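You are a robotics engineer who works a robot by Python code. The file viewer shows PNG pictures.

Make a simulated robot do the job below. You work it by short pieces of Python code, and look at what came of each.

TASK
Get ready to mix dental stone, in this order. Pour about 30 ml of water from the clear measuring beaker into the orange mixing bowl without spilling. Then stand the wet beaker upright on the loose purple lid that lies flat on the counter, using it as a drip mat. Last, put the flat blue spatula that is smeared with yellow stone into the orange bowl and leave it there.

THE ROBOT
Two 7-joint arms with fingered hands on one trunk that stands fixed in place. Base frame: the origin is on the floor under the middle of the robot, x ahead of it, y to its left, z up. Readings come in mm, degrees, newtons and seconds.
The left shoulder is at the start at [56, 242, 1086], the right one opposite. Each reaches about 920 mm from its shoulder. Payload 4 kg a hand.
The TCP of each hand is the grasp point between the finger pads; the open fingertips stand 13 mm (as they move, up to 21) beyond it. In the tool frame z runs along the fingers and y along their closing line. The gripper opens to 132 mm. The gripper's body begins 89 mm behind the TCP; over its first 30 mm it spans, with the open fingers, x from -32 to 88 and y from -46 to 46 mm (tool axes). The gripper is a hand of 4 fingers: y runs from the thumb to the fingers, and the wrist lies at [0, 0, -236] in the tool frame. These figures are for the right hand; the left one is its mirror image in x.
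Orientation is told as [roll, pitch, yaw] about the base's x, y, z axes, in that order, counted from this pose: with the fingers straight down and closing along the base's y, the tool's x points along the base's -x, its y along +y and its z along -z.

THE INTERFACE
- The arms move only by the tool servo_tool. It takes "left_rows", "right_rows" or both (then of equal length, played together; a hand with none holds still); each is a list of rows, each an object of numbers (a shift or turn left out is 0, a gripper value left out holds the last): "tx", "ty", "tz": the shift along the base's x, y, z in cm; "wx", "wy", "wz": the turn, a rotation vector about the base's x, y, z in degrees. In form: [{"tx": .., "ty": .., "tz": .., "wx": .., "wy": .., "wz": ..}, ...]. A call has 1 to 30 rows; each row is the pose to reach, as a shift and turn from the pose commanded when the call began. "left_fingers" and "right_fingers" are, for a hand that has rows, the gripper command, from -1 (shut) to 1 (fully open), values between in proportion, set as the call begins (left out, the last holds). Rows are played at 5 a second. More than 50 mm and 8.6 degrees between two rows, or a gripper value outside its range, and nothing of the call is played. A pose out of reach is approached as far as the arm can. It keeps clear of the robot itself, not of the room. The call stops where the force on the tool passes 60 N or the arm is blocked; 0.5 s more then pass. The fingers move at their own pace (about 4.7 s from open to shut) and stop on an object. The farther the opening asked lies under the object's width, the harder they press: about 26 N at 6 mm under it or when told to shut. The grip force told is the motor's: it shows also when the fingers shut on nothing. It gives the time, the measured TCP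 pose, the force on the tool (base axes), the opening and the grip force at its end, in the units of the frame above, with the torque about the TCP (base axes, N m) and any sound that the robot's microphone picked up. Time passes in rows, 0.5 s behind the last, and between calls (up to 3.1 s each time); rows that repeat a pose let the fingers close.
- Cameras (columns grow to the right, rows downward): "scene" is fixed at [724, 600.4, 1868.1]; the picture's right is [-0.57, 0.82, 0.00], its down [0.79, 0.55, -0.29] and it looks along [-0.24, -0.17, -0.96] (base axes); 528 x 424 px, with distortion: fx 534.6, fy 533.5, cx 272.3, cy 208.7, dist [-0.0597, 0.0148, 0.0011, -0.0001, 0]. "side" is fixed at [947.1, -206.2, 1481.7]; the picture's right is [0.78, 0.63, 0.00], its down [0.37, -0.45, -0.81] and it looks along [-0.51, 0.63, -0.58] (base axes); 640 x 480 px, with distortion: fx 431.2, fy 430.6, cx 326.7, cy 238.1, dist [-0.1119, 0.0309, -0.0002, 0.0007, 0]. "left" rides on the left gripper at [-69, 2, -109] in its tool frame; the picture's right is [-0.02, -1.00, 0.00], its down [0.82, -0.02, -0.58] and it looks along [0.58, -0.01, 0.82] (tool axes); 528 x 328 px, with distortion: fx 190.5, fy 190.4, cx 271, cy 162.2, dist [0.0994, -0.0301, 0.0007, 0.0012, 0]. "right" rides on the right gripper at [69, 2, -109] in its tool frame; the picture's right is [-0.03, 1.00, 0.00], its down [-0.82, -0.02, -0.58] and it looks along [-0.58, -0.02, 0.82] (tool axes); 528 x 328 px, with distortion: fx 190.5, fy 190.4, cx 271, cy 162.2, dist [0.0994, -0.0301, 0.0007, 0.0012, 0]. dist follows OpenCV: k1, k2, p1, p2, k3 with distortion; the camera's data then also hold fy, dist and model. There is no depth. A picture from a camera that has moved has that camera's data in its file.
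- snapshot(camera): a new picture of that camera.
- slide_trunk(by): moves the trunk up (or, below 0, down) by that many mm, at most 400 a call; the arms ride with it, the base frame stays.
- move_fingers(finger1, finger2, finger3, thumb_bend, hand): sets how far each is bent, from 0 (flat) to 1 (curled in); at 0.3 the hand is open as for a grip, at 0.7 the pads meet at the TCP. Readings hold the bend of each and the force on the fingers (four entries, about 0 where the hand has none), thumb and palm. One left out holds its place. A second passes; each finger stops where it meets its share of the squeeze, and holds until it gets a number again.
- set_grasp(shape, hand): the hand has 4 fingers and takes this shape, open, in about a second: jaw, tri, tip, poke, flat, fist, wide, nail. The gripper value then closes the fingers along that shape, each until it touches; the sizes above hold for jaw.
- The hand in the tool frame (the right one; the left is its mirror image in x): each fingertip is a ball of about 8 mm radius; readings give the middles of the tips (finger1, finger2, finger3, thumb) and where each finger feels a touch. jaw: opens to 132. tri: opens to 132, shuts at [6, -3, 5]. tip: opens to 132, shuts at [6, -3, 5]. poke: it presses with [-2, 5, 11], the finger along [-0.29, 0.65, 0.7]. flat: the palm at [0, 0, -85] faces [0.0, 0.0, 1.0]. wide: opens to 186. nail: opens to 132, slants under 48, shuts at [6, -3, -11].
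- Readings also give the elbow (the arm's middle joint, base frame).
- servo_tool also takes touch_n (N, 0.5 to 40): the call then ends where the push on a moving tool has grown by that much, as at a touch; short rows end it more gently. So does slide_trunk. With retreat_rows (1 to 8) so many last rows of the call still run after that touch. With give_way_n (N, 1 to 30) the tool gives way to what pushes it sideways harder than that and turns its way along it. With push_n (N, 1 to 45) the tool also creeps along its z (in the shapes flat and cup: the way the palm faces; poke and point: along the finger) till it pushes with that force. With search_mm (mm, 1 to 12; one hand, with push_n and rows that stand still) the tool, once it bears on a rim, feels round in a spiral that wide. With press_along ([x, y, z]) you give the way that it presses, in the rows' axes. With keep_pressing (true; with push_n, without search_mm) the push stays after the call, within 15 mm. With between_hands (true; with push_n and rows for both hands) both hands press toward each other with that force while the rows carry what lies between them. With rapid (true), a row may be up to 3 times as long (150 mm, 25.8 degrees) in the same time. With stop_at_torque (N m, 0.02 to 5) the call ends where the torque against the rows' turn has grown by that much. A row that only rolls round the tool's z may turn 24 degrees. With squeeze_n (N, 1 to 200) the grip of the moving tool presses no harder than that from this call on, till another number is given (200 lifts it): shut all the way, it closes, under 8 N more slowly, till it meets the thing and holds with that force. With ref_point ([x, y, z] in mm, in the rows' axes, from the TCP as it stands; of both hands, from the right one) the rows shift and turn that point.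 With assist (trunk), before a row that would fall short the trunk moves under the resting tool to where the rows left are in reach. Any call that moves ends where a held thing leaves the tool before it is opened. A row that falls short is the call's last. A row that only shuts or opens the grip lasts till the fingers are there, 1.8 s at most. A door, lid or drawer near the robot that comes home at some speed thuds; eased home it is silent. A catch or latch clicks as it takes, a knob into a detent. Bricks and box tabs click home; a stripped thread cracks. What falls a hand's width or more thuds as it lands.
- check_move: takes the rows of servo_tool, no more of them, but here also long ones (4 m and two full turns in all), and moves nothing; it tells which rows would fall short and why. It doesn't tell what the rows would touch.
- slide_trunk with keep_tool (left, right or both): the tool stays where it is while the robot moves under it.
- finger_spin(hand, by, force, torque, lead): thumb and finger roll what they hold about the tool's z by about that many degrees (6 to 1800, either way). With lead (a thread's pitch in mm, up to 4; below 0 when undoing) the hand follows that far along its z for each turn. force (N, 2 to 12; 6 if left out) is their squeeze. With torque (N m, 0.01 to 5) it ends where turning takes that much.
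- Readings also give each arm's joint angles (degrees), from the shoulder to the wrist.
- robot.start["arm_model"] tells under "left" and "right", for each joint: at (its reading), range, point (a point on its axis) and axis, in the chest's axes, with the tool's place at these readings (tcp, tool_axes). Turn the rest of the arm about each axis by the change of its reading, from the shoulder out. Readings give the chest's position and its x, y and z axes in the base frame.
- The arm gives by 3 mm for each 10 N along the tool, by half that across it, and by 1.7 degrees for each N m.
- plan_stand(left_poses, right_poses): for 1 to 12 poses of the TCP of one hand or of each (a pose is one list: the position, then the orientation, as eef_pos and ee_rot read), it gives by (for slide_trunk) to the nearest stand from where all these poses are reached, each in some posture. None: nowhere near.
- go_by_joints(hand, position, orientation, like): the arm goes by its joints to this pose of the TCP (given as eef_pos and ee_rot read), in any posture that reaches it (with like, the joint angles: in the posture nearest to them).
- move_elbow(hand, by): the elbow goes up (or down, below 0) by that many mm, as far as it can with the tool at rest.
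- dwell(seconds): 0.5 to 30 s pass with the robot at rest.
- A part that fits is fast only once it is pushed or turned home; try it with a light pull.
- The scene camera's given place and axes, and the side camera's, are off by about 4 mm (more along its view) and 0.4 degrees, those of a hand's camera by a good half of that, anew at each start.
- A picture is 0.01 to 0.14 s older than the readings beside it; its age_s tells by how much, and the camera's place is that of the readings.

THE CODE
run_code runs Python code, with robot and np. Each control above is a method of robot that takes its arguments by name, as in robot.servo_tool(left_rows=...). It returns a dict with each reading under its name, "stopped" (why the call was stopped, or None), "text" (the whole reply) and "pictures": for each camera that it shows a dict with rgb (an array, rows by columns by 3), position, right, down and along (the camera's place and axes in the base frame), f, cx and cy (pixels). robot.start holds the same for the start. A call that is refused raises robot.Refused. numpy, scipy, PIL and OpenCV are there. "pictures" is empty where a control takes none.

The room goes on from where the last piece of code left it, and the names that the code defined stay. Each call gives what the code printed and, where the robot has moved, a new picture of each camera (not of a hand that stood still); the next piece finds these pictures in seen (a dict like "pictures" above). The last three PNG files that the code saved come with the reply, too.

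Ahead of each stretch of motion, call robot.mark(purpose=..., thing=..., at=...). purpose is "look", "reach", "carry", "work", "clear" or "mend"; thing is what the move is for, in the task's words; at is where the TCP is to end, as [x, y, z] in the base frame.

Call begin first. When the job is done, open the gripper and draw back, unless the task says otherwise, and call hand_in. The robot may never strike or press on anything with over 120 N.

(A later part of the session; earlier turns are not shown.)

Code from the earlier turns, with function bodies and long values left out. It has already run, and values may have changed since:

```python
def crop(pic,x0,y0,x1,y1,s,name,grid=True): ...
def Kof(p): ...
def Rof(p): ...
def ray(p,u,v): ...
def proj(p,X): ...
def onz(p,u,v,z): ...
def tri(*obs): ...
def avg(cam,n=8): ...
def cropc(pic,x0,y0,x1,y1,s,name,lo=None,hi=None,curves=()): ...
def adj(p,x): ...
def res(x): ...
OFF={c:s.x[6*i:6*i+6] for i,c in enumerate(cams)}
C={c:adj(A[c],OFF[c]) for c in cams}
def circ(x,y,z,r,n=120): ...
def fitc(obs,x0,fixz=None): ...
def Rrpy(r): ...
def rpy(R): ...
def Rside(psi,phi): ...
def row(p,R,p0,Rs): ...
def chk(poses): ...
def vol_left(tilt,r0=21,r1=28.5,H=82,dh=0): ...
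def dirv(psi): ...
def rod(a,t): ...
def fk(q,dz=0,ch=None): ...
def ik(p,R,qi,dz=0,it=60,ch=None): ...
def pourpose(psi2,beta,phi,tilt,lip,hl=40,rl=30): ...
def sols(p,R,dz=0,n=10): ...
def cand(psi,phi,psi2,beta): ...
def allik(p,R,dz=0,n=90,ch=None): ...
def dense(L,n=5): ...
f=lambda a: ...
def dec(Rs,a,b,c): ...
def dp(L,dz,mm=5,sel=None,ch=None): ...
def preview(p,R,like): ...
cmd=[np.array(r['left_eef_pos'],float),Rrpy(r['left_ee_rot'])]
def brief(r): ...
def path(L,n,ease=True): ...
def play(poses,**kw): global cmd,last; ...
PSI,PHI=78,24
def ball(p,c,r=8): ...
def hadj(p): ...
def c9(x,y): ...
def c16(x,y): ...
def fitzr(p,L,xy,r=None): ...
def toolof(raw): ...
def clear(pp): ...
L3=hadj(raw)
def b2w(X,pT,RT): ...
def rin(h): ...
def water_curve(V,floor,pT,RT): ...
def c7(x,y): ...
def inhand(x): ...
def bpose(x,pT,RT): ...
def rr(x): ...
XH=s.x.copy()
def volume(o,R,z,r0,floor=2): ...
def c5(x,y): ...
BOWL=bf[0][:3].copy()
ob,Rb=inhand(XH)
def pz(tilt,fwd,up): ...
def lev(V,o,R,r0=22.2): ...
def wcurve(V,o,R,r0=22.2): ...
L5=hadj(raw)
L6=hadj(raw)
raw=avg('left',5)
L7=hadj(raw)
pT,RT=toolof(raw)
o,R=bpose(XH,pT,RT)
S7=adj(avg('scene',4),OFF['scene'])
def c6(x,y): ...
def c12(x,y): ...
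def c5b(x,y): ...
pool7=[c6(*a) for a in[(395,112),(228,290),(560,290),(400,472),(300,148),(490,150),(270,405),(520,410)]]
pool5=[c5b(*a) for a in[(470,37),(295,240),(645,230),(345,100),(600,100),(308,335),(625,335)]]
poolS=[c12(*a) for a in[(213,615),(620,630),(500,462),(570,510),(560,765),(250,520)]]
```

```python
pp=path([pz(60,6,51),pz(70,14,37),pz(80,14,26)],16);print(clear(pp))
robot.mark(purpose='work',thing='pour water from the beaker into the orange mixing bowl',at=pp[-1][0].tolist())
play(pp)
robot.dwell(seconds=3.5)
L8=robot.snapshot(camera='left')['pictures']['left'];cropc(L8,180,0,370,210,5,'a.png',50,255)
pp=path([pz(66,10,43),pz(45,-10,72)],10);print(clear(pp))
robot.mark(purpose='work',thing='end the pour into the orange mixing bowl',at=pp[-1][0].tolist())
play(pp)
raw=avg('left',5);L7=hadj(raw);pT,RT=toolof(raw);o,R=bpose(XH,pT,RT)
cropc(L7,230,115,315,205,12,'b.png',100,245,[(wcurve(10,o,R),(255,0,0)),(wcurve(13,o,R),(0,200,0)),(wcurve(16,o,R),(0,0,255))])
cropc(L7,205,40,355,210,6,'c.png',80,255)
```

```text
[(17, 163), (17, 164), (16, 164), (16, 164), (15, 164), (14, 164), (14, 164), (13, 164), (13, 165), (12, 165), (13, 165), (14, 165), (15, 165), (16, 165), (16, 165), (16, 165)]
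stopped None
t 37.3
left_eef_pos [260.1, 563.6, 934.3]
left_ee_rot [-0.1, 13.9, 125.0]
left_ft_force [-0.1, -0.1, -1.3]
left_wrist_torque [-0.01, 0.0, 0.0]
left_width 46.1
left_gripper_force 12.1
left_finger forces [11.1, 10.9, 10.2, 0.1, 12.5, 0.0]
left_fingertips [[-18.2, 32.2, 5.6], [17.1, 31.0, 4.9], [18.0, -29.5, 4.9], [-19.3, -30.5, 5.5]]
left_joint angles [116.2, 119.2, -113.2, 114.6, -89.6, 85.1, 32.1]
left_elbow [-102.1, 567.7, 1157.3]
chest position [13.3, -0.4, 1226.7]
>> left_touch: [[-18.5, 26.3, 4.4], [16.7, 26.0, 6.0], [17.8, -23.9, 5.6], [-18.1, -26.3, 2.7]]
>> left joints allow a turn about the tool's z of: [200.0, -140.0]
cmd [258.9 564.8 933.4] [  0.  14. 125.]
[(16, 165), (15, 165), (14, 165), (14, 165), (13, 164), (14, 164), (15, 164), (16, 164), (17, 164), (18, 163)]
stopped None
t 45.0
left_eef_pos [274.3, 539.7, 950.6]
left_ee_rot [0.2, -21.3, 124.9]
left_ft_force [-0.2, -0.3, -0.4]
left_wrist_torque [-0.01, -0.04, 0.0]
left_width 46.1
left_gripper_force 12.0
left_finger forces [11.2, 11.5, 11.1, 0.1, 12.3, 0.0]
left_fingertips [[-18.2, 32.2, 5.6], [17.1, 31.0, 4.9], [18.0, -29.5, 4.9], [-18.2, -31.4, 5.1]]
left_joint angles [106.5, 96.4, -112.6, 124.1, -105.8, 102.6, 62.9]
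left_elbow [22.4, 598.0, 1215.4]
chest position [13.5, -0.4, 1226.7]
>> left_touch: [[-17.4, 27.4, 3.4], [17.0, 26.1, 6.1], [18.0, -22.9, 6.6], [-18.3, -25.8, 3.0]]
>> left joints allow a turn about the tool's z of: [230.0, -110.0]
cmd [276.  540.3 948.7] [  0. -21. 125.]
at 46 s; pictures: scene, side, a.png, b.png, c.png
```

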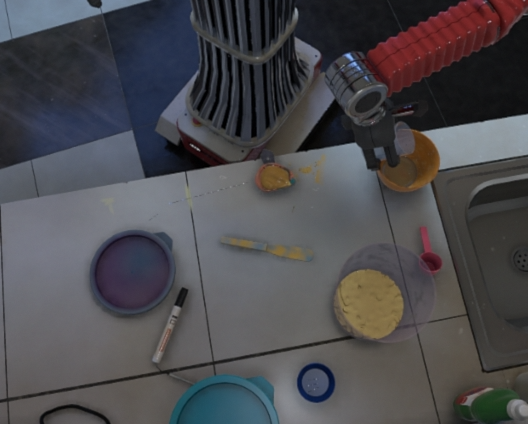

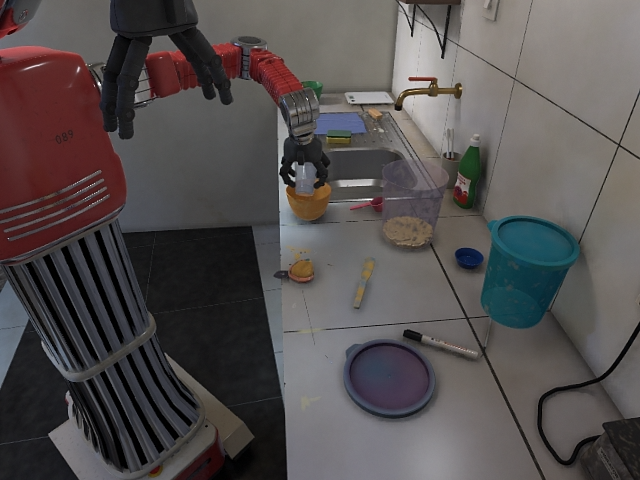

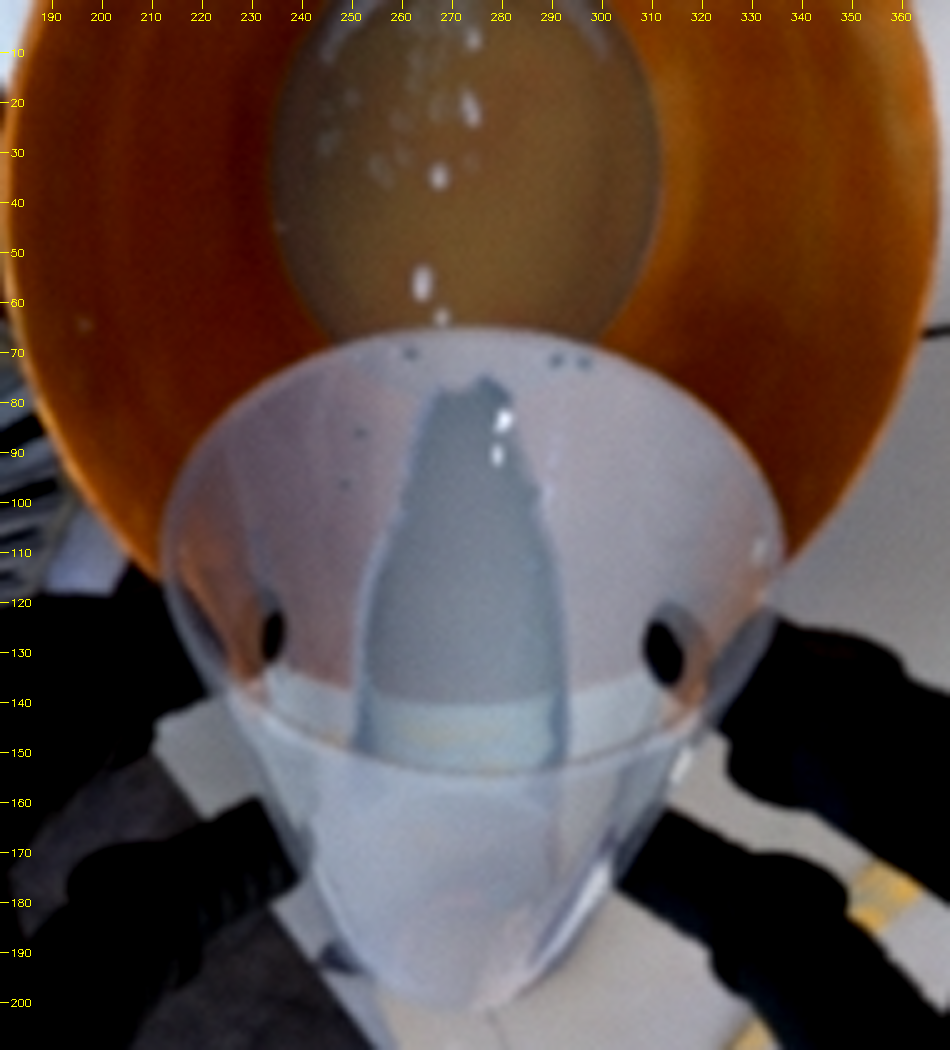

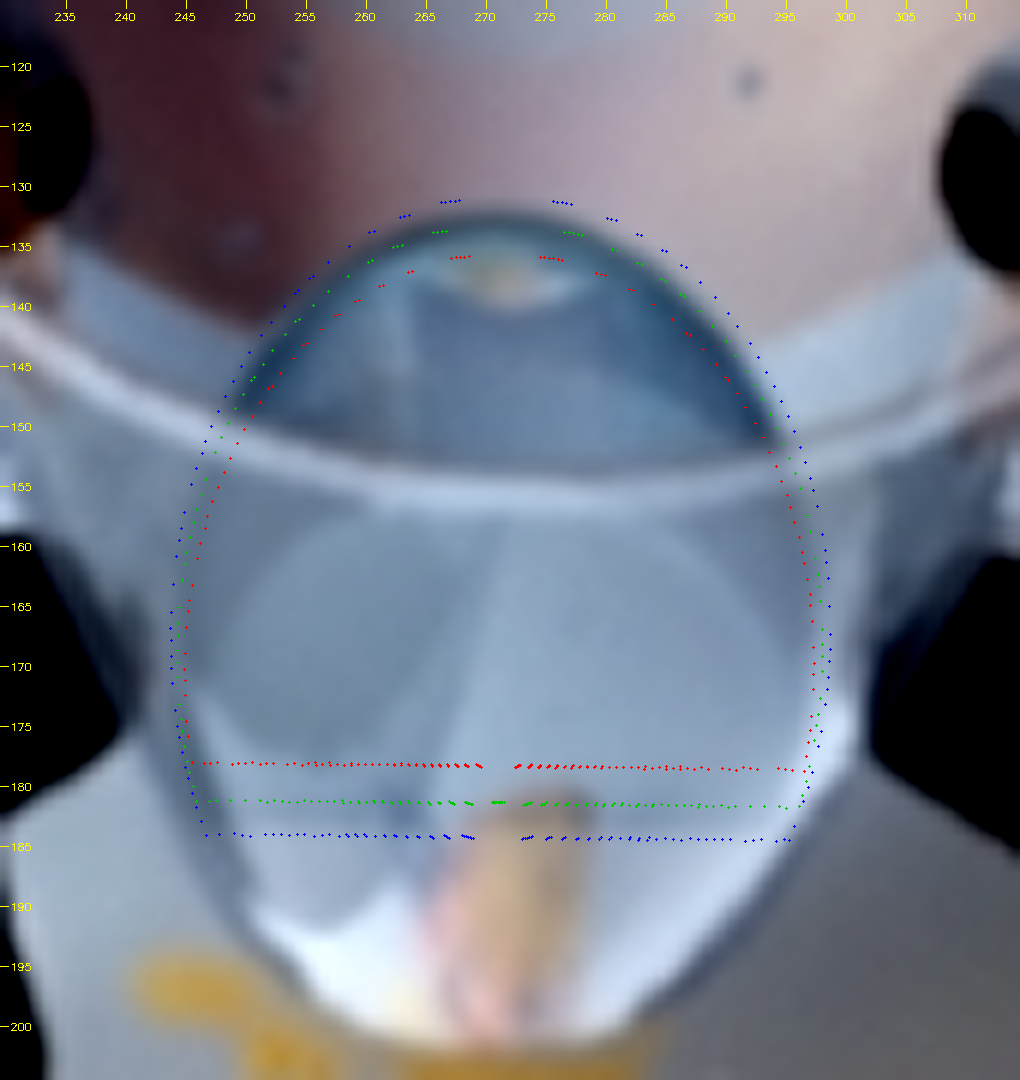

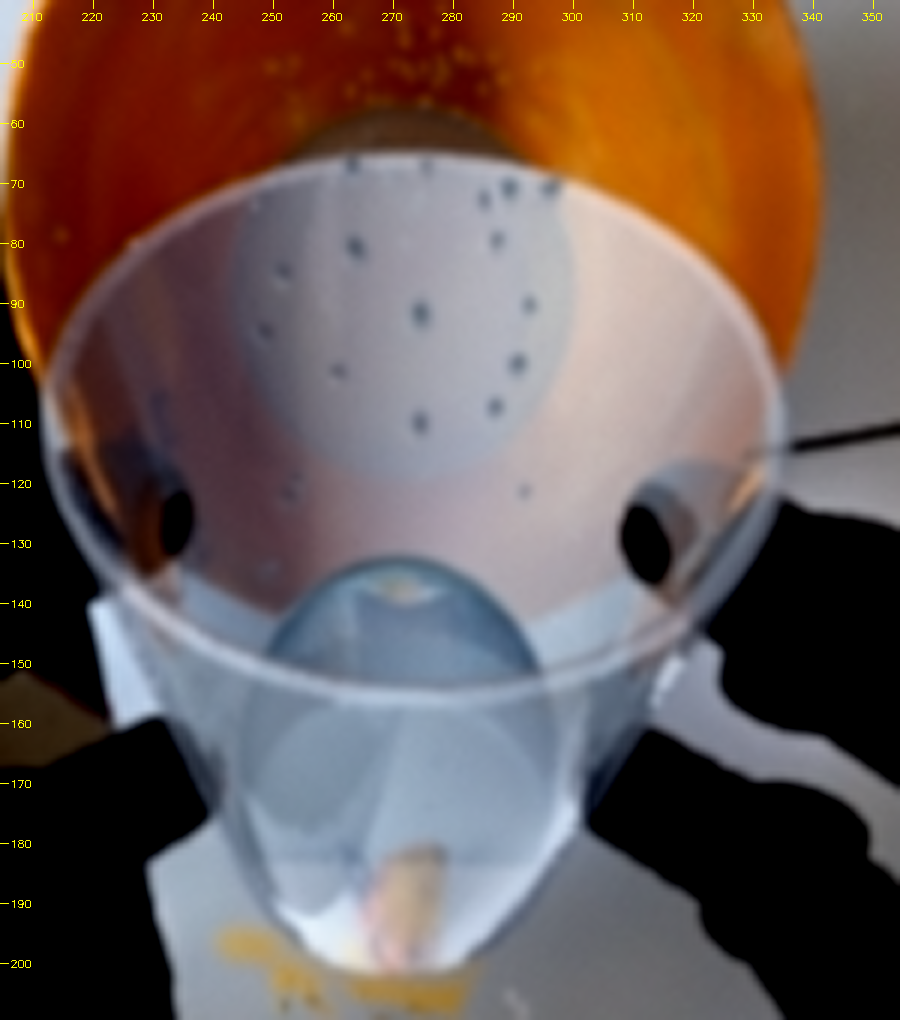

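```python
pp=path([pz(60,6,51),pz(70,13,37),pz(81.5,13,24)],14);print(clear(pp))
robot.mark(purpose='work',thing='pour water from the beaker into the orange mixing bowl',at=pp[-1][0].tolist())
play(pp)
robot.dwell(seconds=3.5)
pp=path([pz(66,10,43),pz(45,-10,72)],10)
robot.mark(purpose='work',thing='end the pour into the orange mixing bowl',at=pp[-1][0].tolist())
play(pp)
raw=avg('left',5);L9=hadj(raw);pT,RT=toolof(raw);o,R=bpose(XH,pT,RT)
cropc(L9,230,115,315,205,12,'b.png',100,245,[(wcurve(10,o,R),(255,0,0)),(wcurve(13,o,R),(0,200,0)),(wcurve(16,o,R),(0,0,255))])
cropc(L9,150,0,400,240,4,'c.png',40,255)
```

```text
[(17, 163), (17, 164), (16, 164), (15, 164), (14, 164), (14, 164), (13, 164), (13, 165), (13, 165), (14, 165), (15, 165), (16, 165), (16, 165), (16, 165)]
stopped None
t 48.6
left_eef_pos [257.8, 565.3, 934.3]
left_ee_rot [0.0, 15.2, 124.9]
left_ft_force [0.7, -0.7, -0.2]
left_wrist_torque [0.02, 0.03, 0.01]
left_width 46.1
left_gripper_force 12.1
left_finger forces [11.2, 11.5, 10.9, 0.1, 12.4, 0.1]
left_fingertips [[-18.2, 32.2, 5.6], [17.1, 31.0, 4.9], [18.0, -29.5, 4.9], [-18.2, -31.4, 5.1]]
left_joint angles [117.2, 119.9, -113.7, 113.8, -88.7, 85.1, 30.7]
left_elbow [-102.0, 561.7, 1157.0]
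chest position [11.8, -0.2, 1227.1]
>> left_touch: [[-17.6, 26.7, 3.6], [17.4, 26.2, 5.7], [17.7, -23.7, 5.6], [-18.2, -25.7, 2.6]]
>> left joints allow a turn about the tool's z of: [200.0, -140.0]
cmd [259.1 564.6 932.6] [  0.   15.5 125. ]
stopped None
t 54.9
left_eef_pos [276.2, 540.6, 950.5]
left_ee_rot [-0.3, -21.5, 125.0]
left_ft_force [-0.1, -0.5, 0.1]
left_wrist_torque [0.01, 0.0, -0.03]
left_width 46.5
left_gripper_force 12.5
left_finger forces [12.2, 11.3, 11.1, 0.0, 12.6, 0.1]
left_fingertips [[-18.2, 32.2, 5.6], [17.1, 31.0, 4.9], [18.0, -29.5, 4.9], [-19.7, -29.6, 4.7]]
left_joint angles [106.8, 96.1, -113.3, 124.1, -106.2, 102.3, 63.2]
left_elbow [27.0, 599.9, 1216.0]
chest position [12.0, -0.4, 1227.1]
>> left_touch: [[-18.0, 27.9, 4.0], [16.9, 25.5, 6.0], [17.8, -24.2, 6.5], [-18.5, -24.9, 3.4]]
>> left joints allow a turn about the tool's z of: [230.0, -110.0]
cmd [276.  540.3 948.7] [ -0. -21. 125.]
at 55 s; pictures: scene, side, b.png, c.png
```

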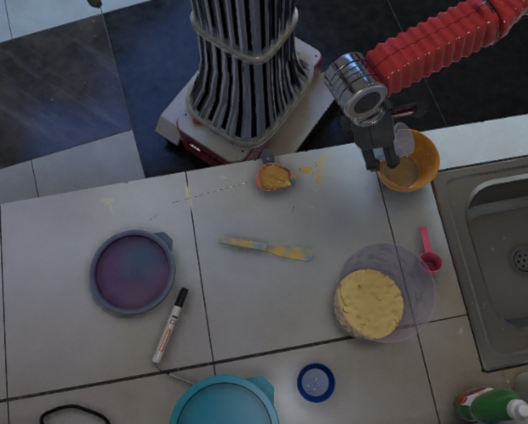

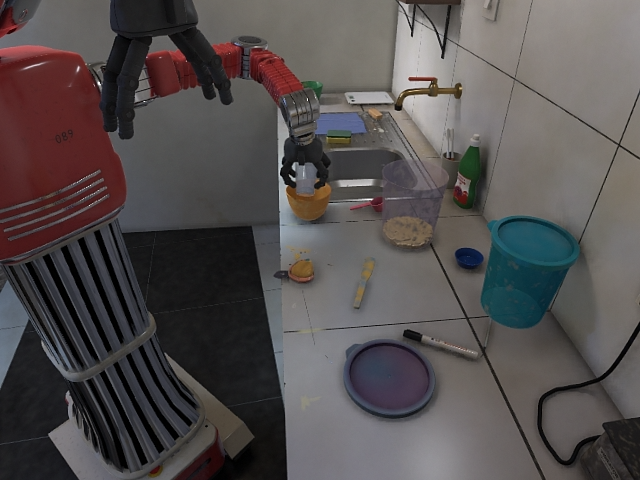

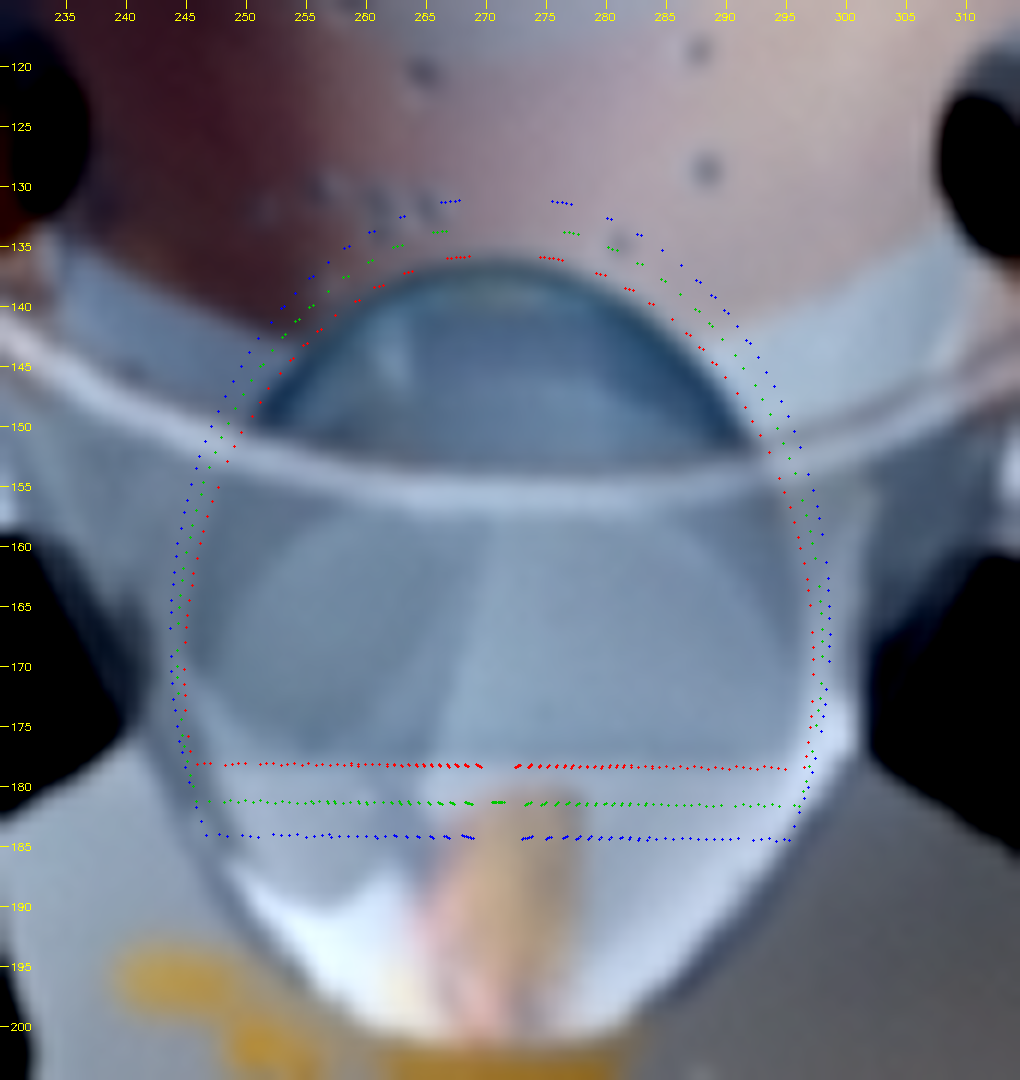

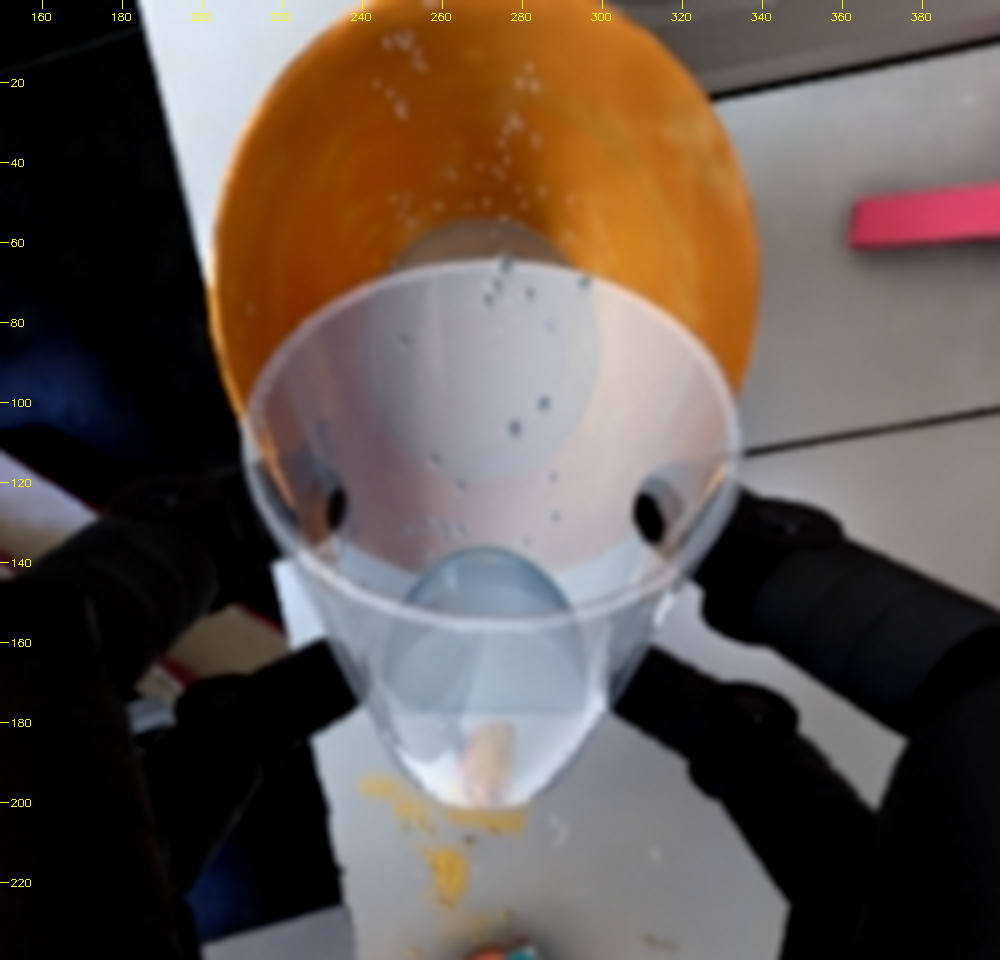

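```python
PSL=35;Rl=Rside(PSL,24.8);LID=np.array([728,258,801.])
Tl=LID-Rl@ob;print(Tl)
pp=path([pz(28,-75,98),(np.array([470,420,950.]),Rside(90,PHI+4)),(Tl+[-45,22,55],Rside(42,24.8)),(Tl+[0,0,14],Rl)],28);print(clear(pp)[:14])
c_=chk(pp+[(Tl-[0,0,10],Rl)]);print(c_['text'])
robot.mark(purpose='carry',thing='wet beaker onto the purple lid',at=Tl.tolist())
if 'every row' in c_['text']: play(pp)
```

```text
[725.89152304 253.59634327 845.46900637]
[(19, 164), (23, 165), (30, 166), (39, 166), (51, 166), (64, 164), (78, 159), (93, 154), (111, 149), (130, 144), (151, 141), (173, 142), (194, 147), (216, 157)]
every row is in reach
left fingertips at the last pose, as now bent (base frame): [[716.0, 287.0, 852.0], [705.0, 277.0, 819.0], [739.0, 227.0, 819.0], [752.0, 235.0, 853.0]]
stopped None
t 61.4
left_eef_pos [725.6, 253.6, 859.9]
left_ee_rot [-0.5, -65.3, 35.4]
left_ft_force [0.1, 0.2, -0.2]
left_wrist_torque [0.02, 0.01, 0.04]
left_width 46.5
left_gripper_force 11.5
left_finger forces [12.1, 11.3, 11.2, 0.0, 12.7, 0.1]
left_fingertips [[-18.2, 32.2, 5.6], [17.1, 31.0, 4.9], [18.0, -29.5, 4.9], [-19.7, -29.6, 4.7]]
left_joint angles [89.4, 13.0, -136.2, 70.5, -148.2, 70.9, 41.7]
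left_elbow [381.5, 300.5, 1184.4]
chest position [13.1, -0.2, 1226.5]
>> left_touch: [[-17.5, 27.9, 3.7], [16.5, 26.0, 5.9], [18.5, -23.5, 6.1], [-19.5, -25.2, 2.4]]
>> left joints allow a turn about the tool's z of: [220.0, -140.0]
cmd [725.9 253.6 859.5] [ -0.  -65.2  35. ]
at 61 s; pictures: scene, left, side
```

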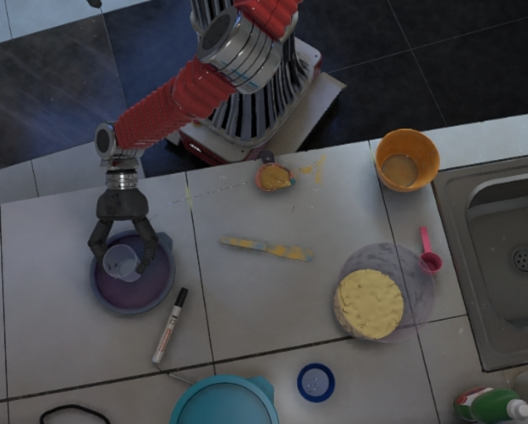

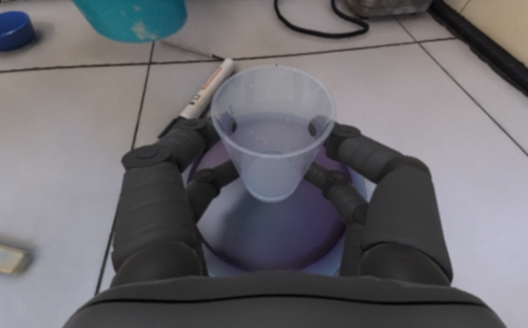

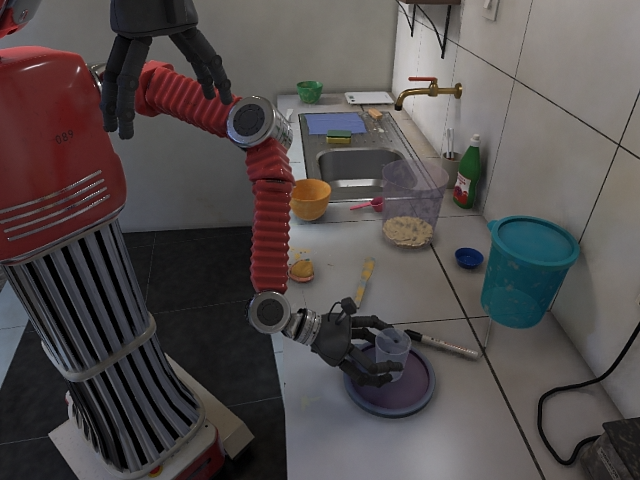

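```python
p0=cmd[0].copy()
play([(p0-[0,0,2*i],Rl) for i in range(1,13)],touch_n=2.5);
```

```text
stopped stopped in row 9 (left hand): the force on the tool changed by as much as was asked; the commanded pose now lies on the row's line, as far along as the tool got
t 63.6
left_eef_pos [724.9, 252.2, 848.7]
left_ee_rot [-0.5, -65.2, 35.3]
left_ft_force [0.3, -0.4, 1.1]
left_wrist_torque [0.0, 0.02, 0.02]
left_width 46.4
left_gripper_force 11.8
left_finger forces [11.6, 11.4, 10.8, 0.1, 12.7, 0.1]
left_fingertips [[-18.2, 32.2, 5.6], [17.1, 31.0, 4.9], [18.0, -29.5, 4.9], [-18.3, -29.7, 5.1]]
left_joint angles [87.8, 12.4, -136.2, 68.9, -148.7, 70.5, 42.2]
left_elbow [378.7, 297.5, 1175.6]
chest position [12.9, -0.2, 1226.5]
>> left_touch: [[-17.9, 28.1, 4.2], [17.0, 26.0, 6.2], [18.2, -23.9, 5.7], [-18.1, -26.5, 3.5]]
>> left joints allow a turn about the tool's z of: [220.0, -140.0]
>> stopped in row 9 (left hand): the force on the tool changed by as much as was asked; the commanded pose now lies on the row's line, as far along as the tool got
cmd [724.9 252.2 848.7] [ -0.5 -65.2  35.3]
at 64 s; pictures: scene, left, side
```

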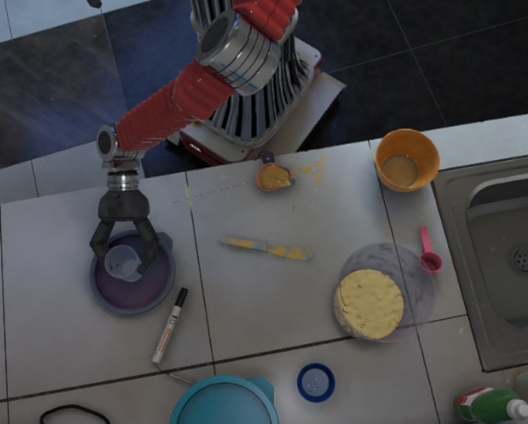

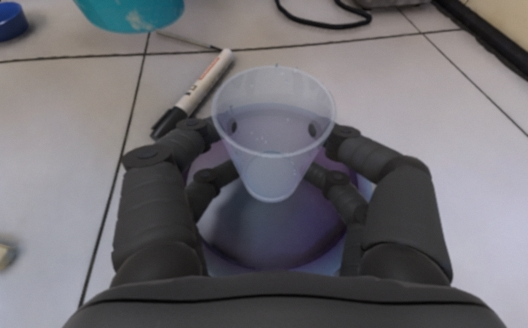

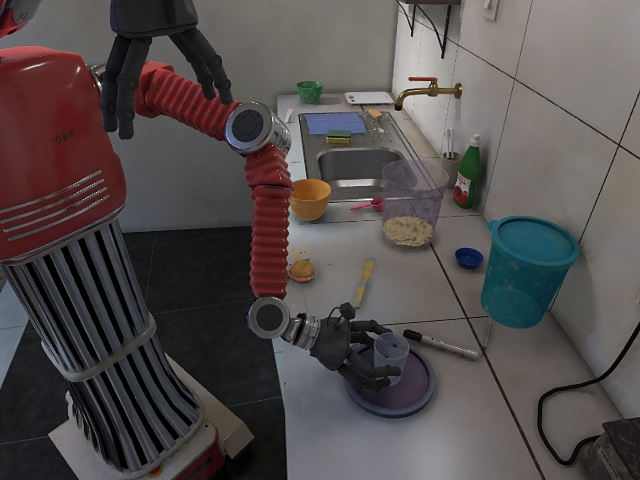

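```python
robot.mark(purpose='clear',thing='wet beaker',at=(cmd[0]-dirv(PSL)*75+[0,0,45]).tolist())
play([tuple(cmd)],left_fingers=0.25)
E=onz(C['scene'],220,239,804);TIP=onz(C['scene'],312.8,255.3,798);u=(TIP-E)[:2];GAM=np.degrees(np.arctan2(u[1],u[0]));print(E,TIP,GAM,np.linalg.norm(u))
SG=E+dirv(GAM)*45
for yaw,ends in((GAM-180,[(-65,-42),(-30,-42),(0,-42),(20,-42)]),(GAM,[(115,42),(150,42)])):
    Rs=Rrpy([0,0,yaw])
    L=[(cmd[0]-dirv(PSL)*75+[0,0,45],Rl),(np.array([590,300,930.]),Rside((PSL+yaw)/2,60)),(SG+[0,0,70],Rs),(SG-[0,0,5],Rs),(SG+[0,0,100],Rs)]
    for y2,pt in ends:
        g=y2+180 if pt<0 else y2;Re=Rrpy([0,pt,y2])
        print(round(yaw),y2,chk(L+[(BOWL-dirv(g)*100+[0,0,130],Re),(BOWL-dirv(g)*80+[0,0,18],Re),(BOWL-dirv(g)*80+[0,0,18]-Re[:,2]*100,Re)])['text'].split('\n')[0])
```

```text
stopped None
t 65.2
left_eef_pos [725.0, 251.9, 848.8]
left_ee_rot [-0.6, -65.3, 35.4]
left_ft_force [0.1, 0.5, -0.3]
left_wrist_torque [0.01, -0.03, -0.03]
left_width 81.4
left_gripper_force 0.1
left_finger forces [0.1, 0.1, 0.0, 0.1, 0.1, 0.0]
left_fingertips [[-17.8, 48.0, 6.0], [17.9, 47.9, 5.7], [17.8, -49.9, 5.3], [-18.2, -48.5, 5.7]]
left_joint angles [87.8, 12.4, -136.2, 68.9, -148.7, 70.6, 42.2]
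left_elbow [379.7, 297.9, 1174.2]
chest position [13.1, -0.2, 1226.5]
>> left_mean force: [0.02, -0.04, 0.49]
>> left joints allow a turn about the tool's z of: [220.0, -140.0]
cmd [724.9 252.2 848.7] [ -0.5 -65.2  35.3]
[572.16104645 365.45733741 804.        ] [491.58594079 539.74280541 798.        ] 114.81189535500101 192.00982268359655
-65 -65 every row is in reach
-65 -30 every row is in reach
-65 0 every row is in reach
-65 20 every row is in reach
115 115 every row is in reach
115 150 every row is in reach
at 65 s; pictures: scene, left, side
```

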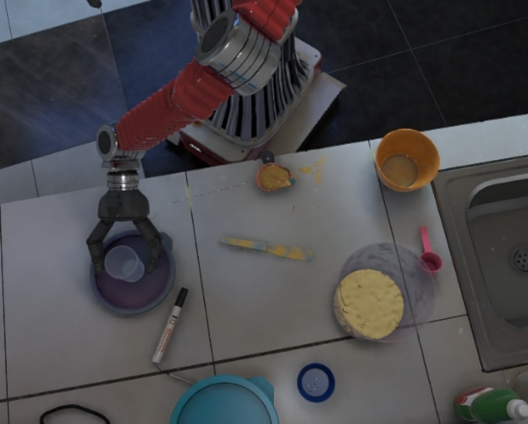

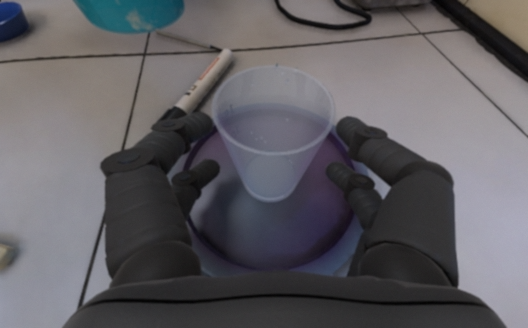

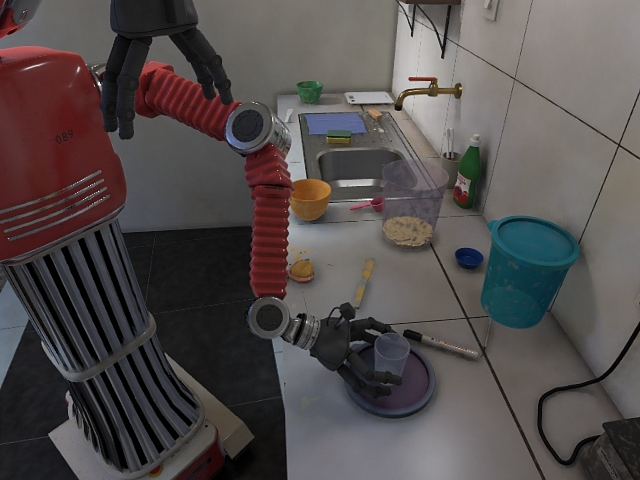

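```python
Rs=Rrpy([0,0,GAM-180]);HOV=np.r_[SG[:2],880]-Rs@[-6,-3,0]
pp=path([(cmd[0]-dirv(PSL)*35+[0,0,16],Rl),(cmd[0]-dirv(PSL)*75+[0,0,36],Rside(PSL-3,30)),(np.array([590,290,905.]),Rside(-15,62)),(HOV,Rs)],20)
Ft=np.array(last['left_fingertips'])
print([round(np.linalg.norm((Ft@R.T+p)[:,:2]-[727,257],axis=1).min()-8-30.5) for p,R in pp])
c_=chk(pp);print(c_['text'])
robot.mark(purpose='reach',thing='flat blue spatula',at=[float(SG[0]),float(SG[1]),800.])
if 'every row' in c_['text']:
    play(pp)
    r=robot.set_grasp(shape='nail',hand='left');brief(r)
```

```text
[7, 8, 18, 34, 47, 56, 62, 68, 76, 84, 92, 101, 110, 120, 131, 141, 150, 157, 161, 163]
every row is in reach
left fingertips at the last pose, as now bent (base frame): [[605.0, 417.0, 874.0], [590.0, 450.0, 875.0], [502.0, 410.0, 874.0], [517.0, 377.0, 875.0]]
Traceback (most recent call last):
  File "code44", line 9, in <module>
    play(pp)
    ~~~~^^^^
  File "code18", line 18, in play
    last=robot.servo_tool(left_rows=[row(p,R,*cmd) for p,R in poses],**kw)
Refused: row 7 steps farther than a row can; nothing moved
at 65 s; pictures: scene, side
```

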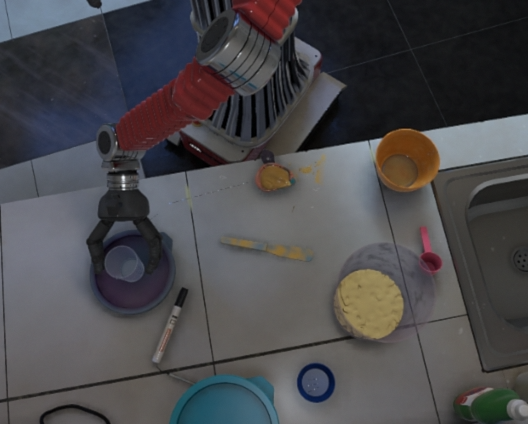

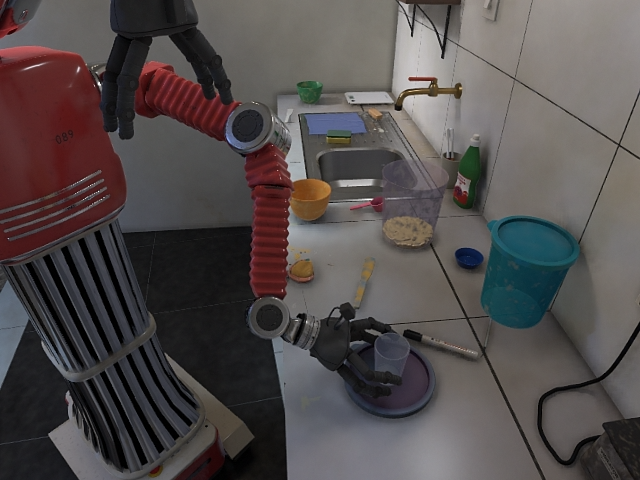

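```python
pp=path([(cmd[0]-dirv(PSL)*35+[0,0,16],Rl),(cmd[0]-dirv(PSL)*75+[0,0,36],Rside(PSL-3,30)),(np.array([590,290,905.]),Rside(-15,62)),(HOV,Rs)],25)
play(pp)
r=robot.set_grasp(shape='nail',hand='left');brief(r)
```

```text
stopped None
t 70.5
left_eef_pos [553.7, 412.5, 878.1]
left_ee_rot [0.3, -0.3, -65.6]
left_ft_force [0.6, 0.1, 0.6]
left_wrist_torque [0.01, 0.03, -0.01]
left_width 81.5
left_gripper_force 0.0
left_finger forces [0.1, 0.1, 0.0, 0.0, 0.0, 0.1]
left_fingertips [[-17.6, 49.2, 5.4], [18.1, 49.3, 5.0], [17.8, -49.9, 5.3], [-18.2, -48.5, 5.7]]
left_joint angles [101.5, 52.8, -122.9, 80.9, -80.0, 65.1, -131.1]
left_elbow [265.0, 508.5, 1245.8]
chest position [12.8, -0.1, 1226.8]
>> left joints allow a turn about the tool's z of: [40.0, -300.0]
cmd [553.5 413.  880. ] [ -0.    0.  -65.2]
stopped None
t 71.4
left_eef_pos [553.2, 412.7, 878.4]
left_ee_rot [0.4, -0.4, -65.4]
left_ft_force [0.6, 0.0, 0.2]
left_wrist_torque [0.0, 0.02, -0.03]
left_width 131.6
left_gripper_force 0.1
left_finger forces [0.1, 0.1, 0.0, 0.1, 0.0, 0.1]
left_fingertips [[-18.0, 73.2, 5.7], [18.4, 74.2, 4.8], [17.9, -73.6, 5.1], [-18.5, -74.1, 5.6]]
left_joint angles [101.6, 53.0, -122.9, 81.1, -80.1, 65.1, -131.0]
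left_elbow [266.0, 512.9, 1246.3]
chest position [12.9, -0.1, 1226.7]
at 71 s; pictures: scene, left, side
```

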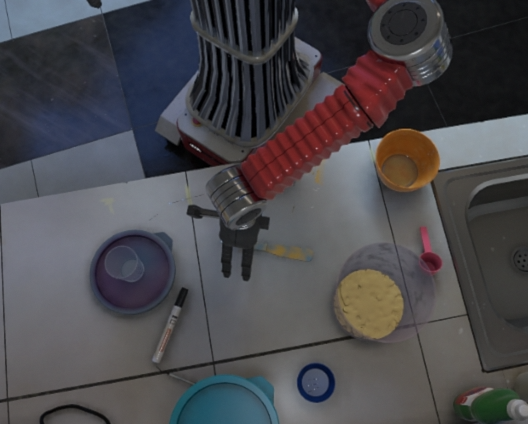

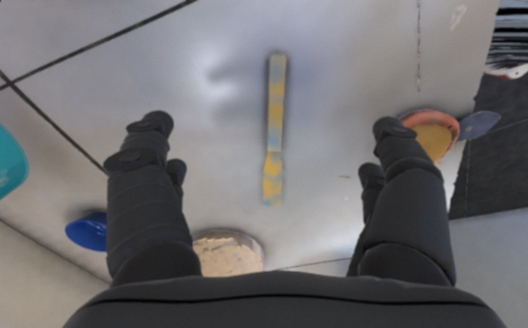

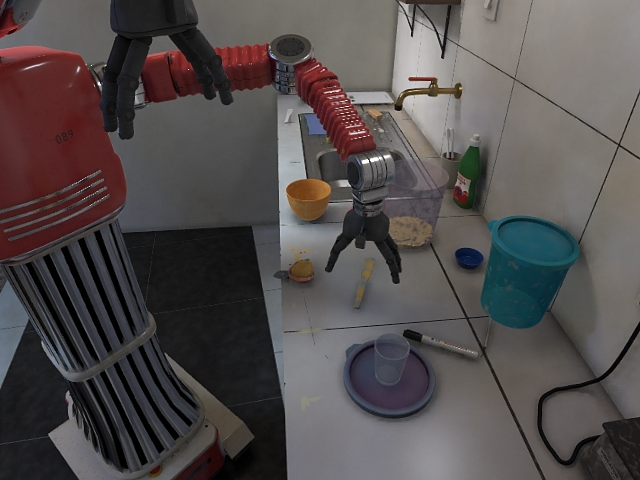

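```python
La=hadj(avg('left',4))
cropc(La,235,45,315,215,6,'a.png',60,230)
Sa=adj(avg('scene',5),OFF['scene']);Da=adj(avg('side',5),OFF['side'])
cropc(Sa,350,105,480,225,8,'b.png',20,200)
cropc(C['side'],340,250,385,315,15,'c.png',40,170)
```

```text
at 71 s; pictures: a.png, b.png, c.png
```

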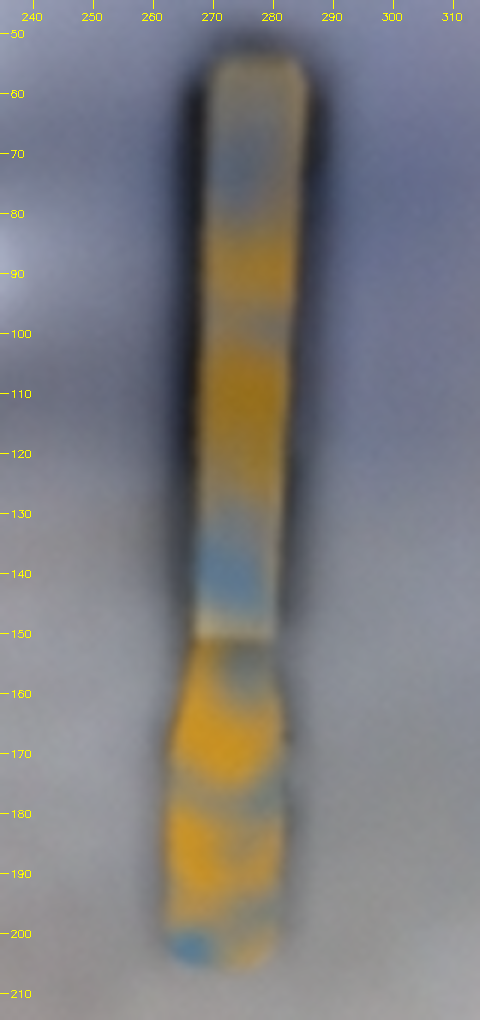

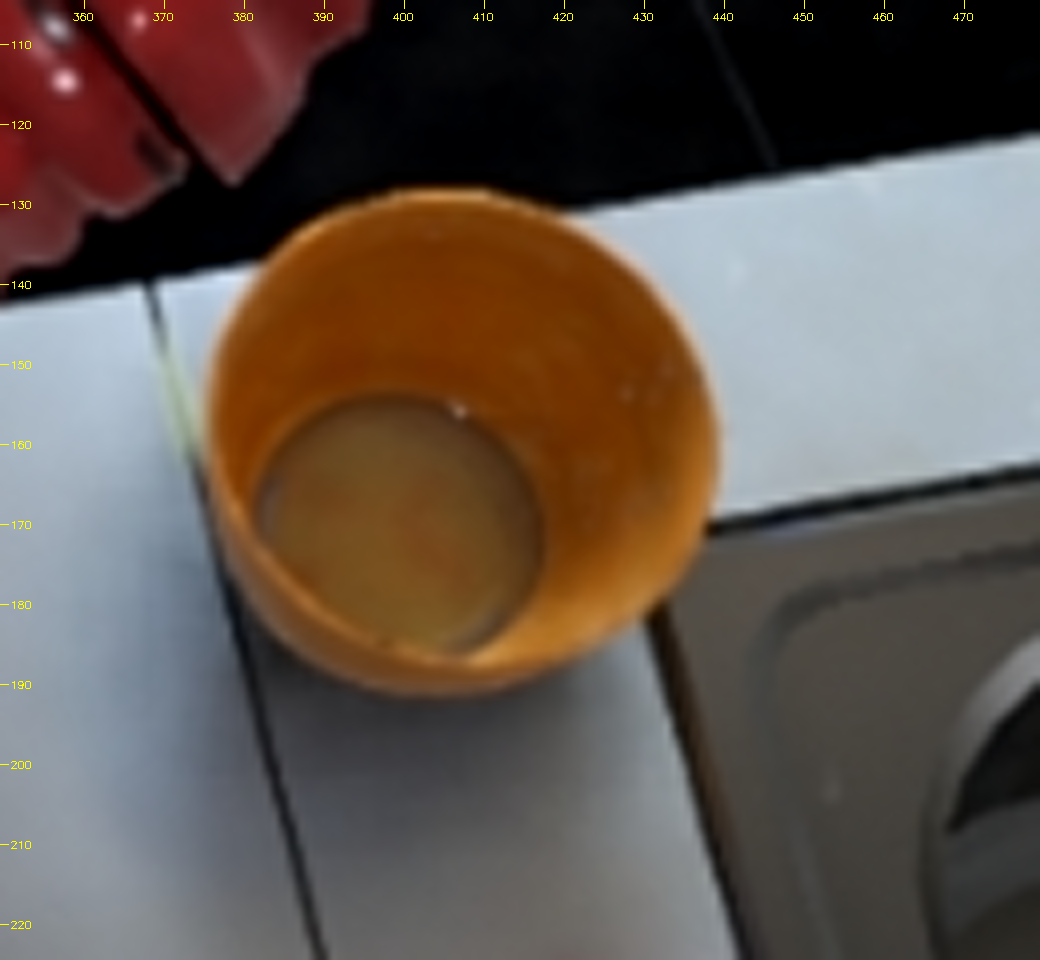

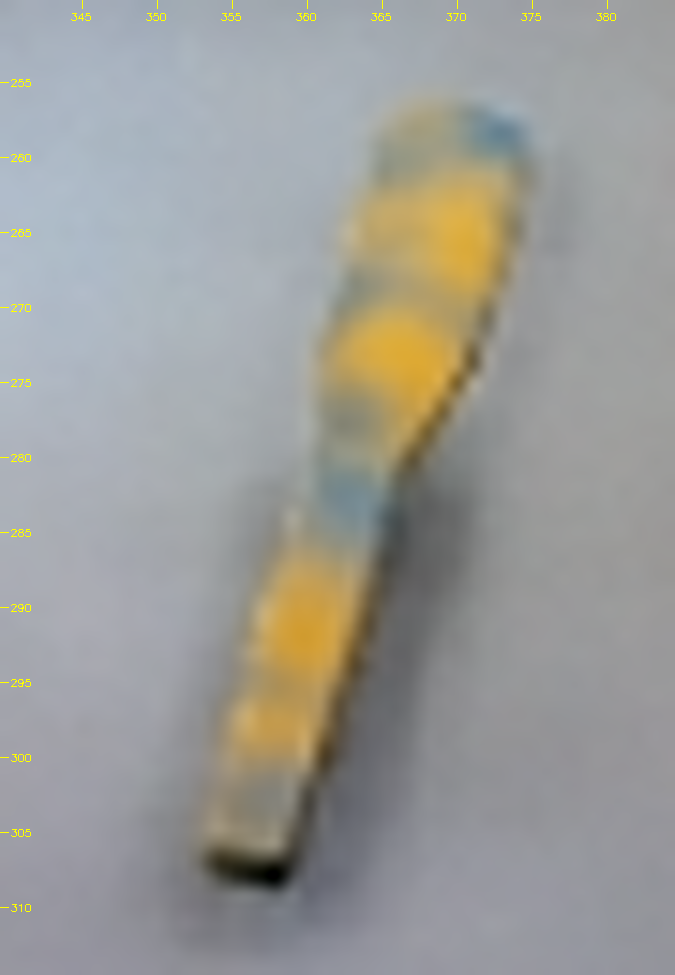

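```python
print(tri((La,277.5,53.7),(C['scene'],220,239)),tri((La,273.6,151),(C['scene'],266.3,246.3)),tri((La,271,206),(C['scene'],312.8,255.3)))
print(onz(La,268,100,804),onz(La,283,100,804),onz(La,277.5,53.7,804),onz(La,273.6,151,804))
play(path([(np.r_[HOV[:2],822],Rs)],16),left_fingers=28/66-1);
```

```text
(array([574. , 367.2, 812.5]), [0.7, 0.7]) (array([533.3, 452.5, 805.7]), [2.0, 2.0]) (array([493.8, 540.3, 799.7]), [1.9, 1.9])
[565.07809017 404.9134192  804.        ] [552.21833796 398.63542657 804.        ] [574.09029535 367.74645904 804.        ] [534.82370461 453.54862038 804.        ]
stopped None
t 76.7
left_eef_pos [555.3, 412.8, 823.4]
left_ee_rot [0.4, -0.4, -65.4]
left_ft_force [0.5, 0.3, 0.8]
left_wrist_torque [-0.01, 0.05, 0.02]
left_width 29.8
left_gripper_force 0.0
left_finger forces [0.0, 0.0, 0.0, 0.0, 0.0, 0.1]
left_fingertips [[-18.0, 22.0, -10.5], [18.0, 21.9, -11.2], [17.5, -21.9, -11.5], [-18.7, -22.3, -10.5]]
left_joint angles [94.5, 50.5, -122.5, 76.6, -80.9, 59.7, -132.0]
left_elbow [276.4, 501.3, 1221.5]
chest position [12.9, -0.1, 1226.7]
>> left joints allow a turn about the tool's z of: [40.0, -310.0]
cmd [553.5 413.  822. ] [  0.    0.  -65.2]
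at 77 s; pictures: scene, left, side
```

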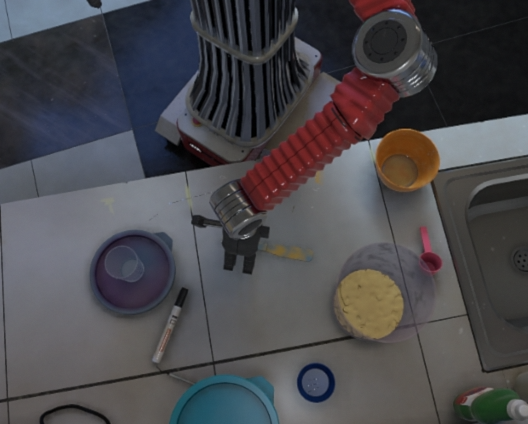

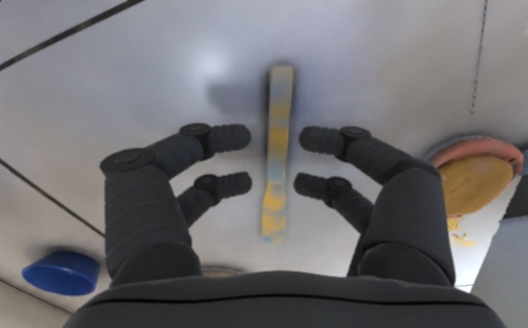

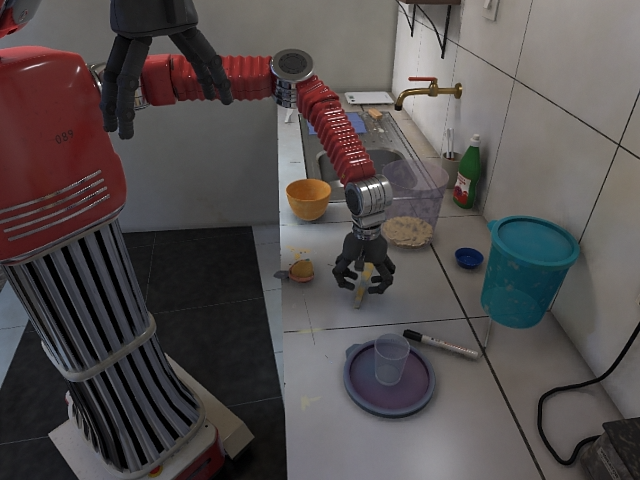

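```python
raw=avg('left',4);Lb=hadj(raw);pT,RT=toolof(raw);print(pT,rpy(RT))
tips=np.array(last['left_fingertips'])@RT.T+pT
cropc(Lb,200,55,350,250,5,'a.png',30,230,[(ball(Lb,t),(255,0,0)) for t in tips])
```

```text
[553.58686461 413.18263182 823.33050781] [  0.34149008  -0.19611504 -65.41757307]
at 77 s; pictures: a.png
```

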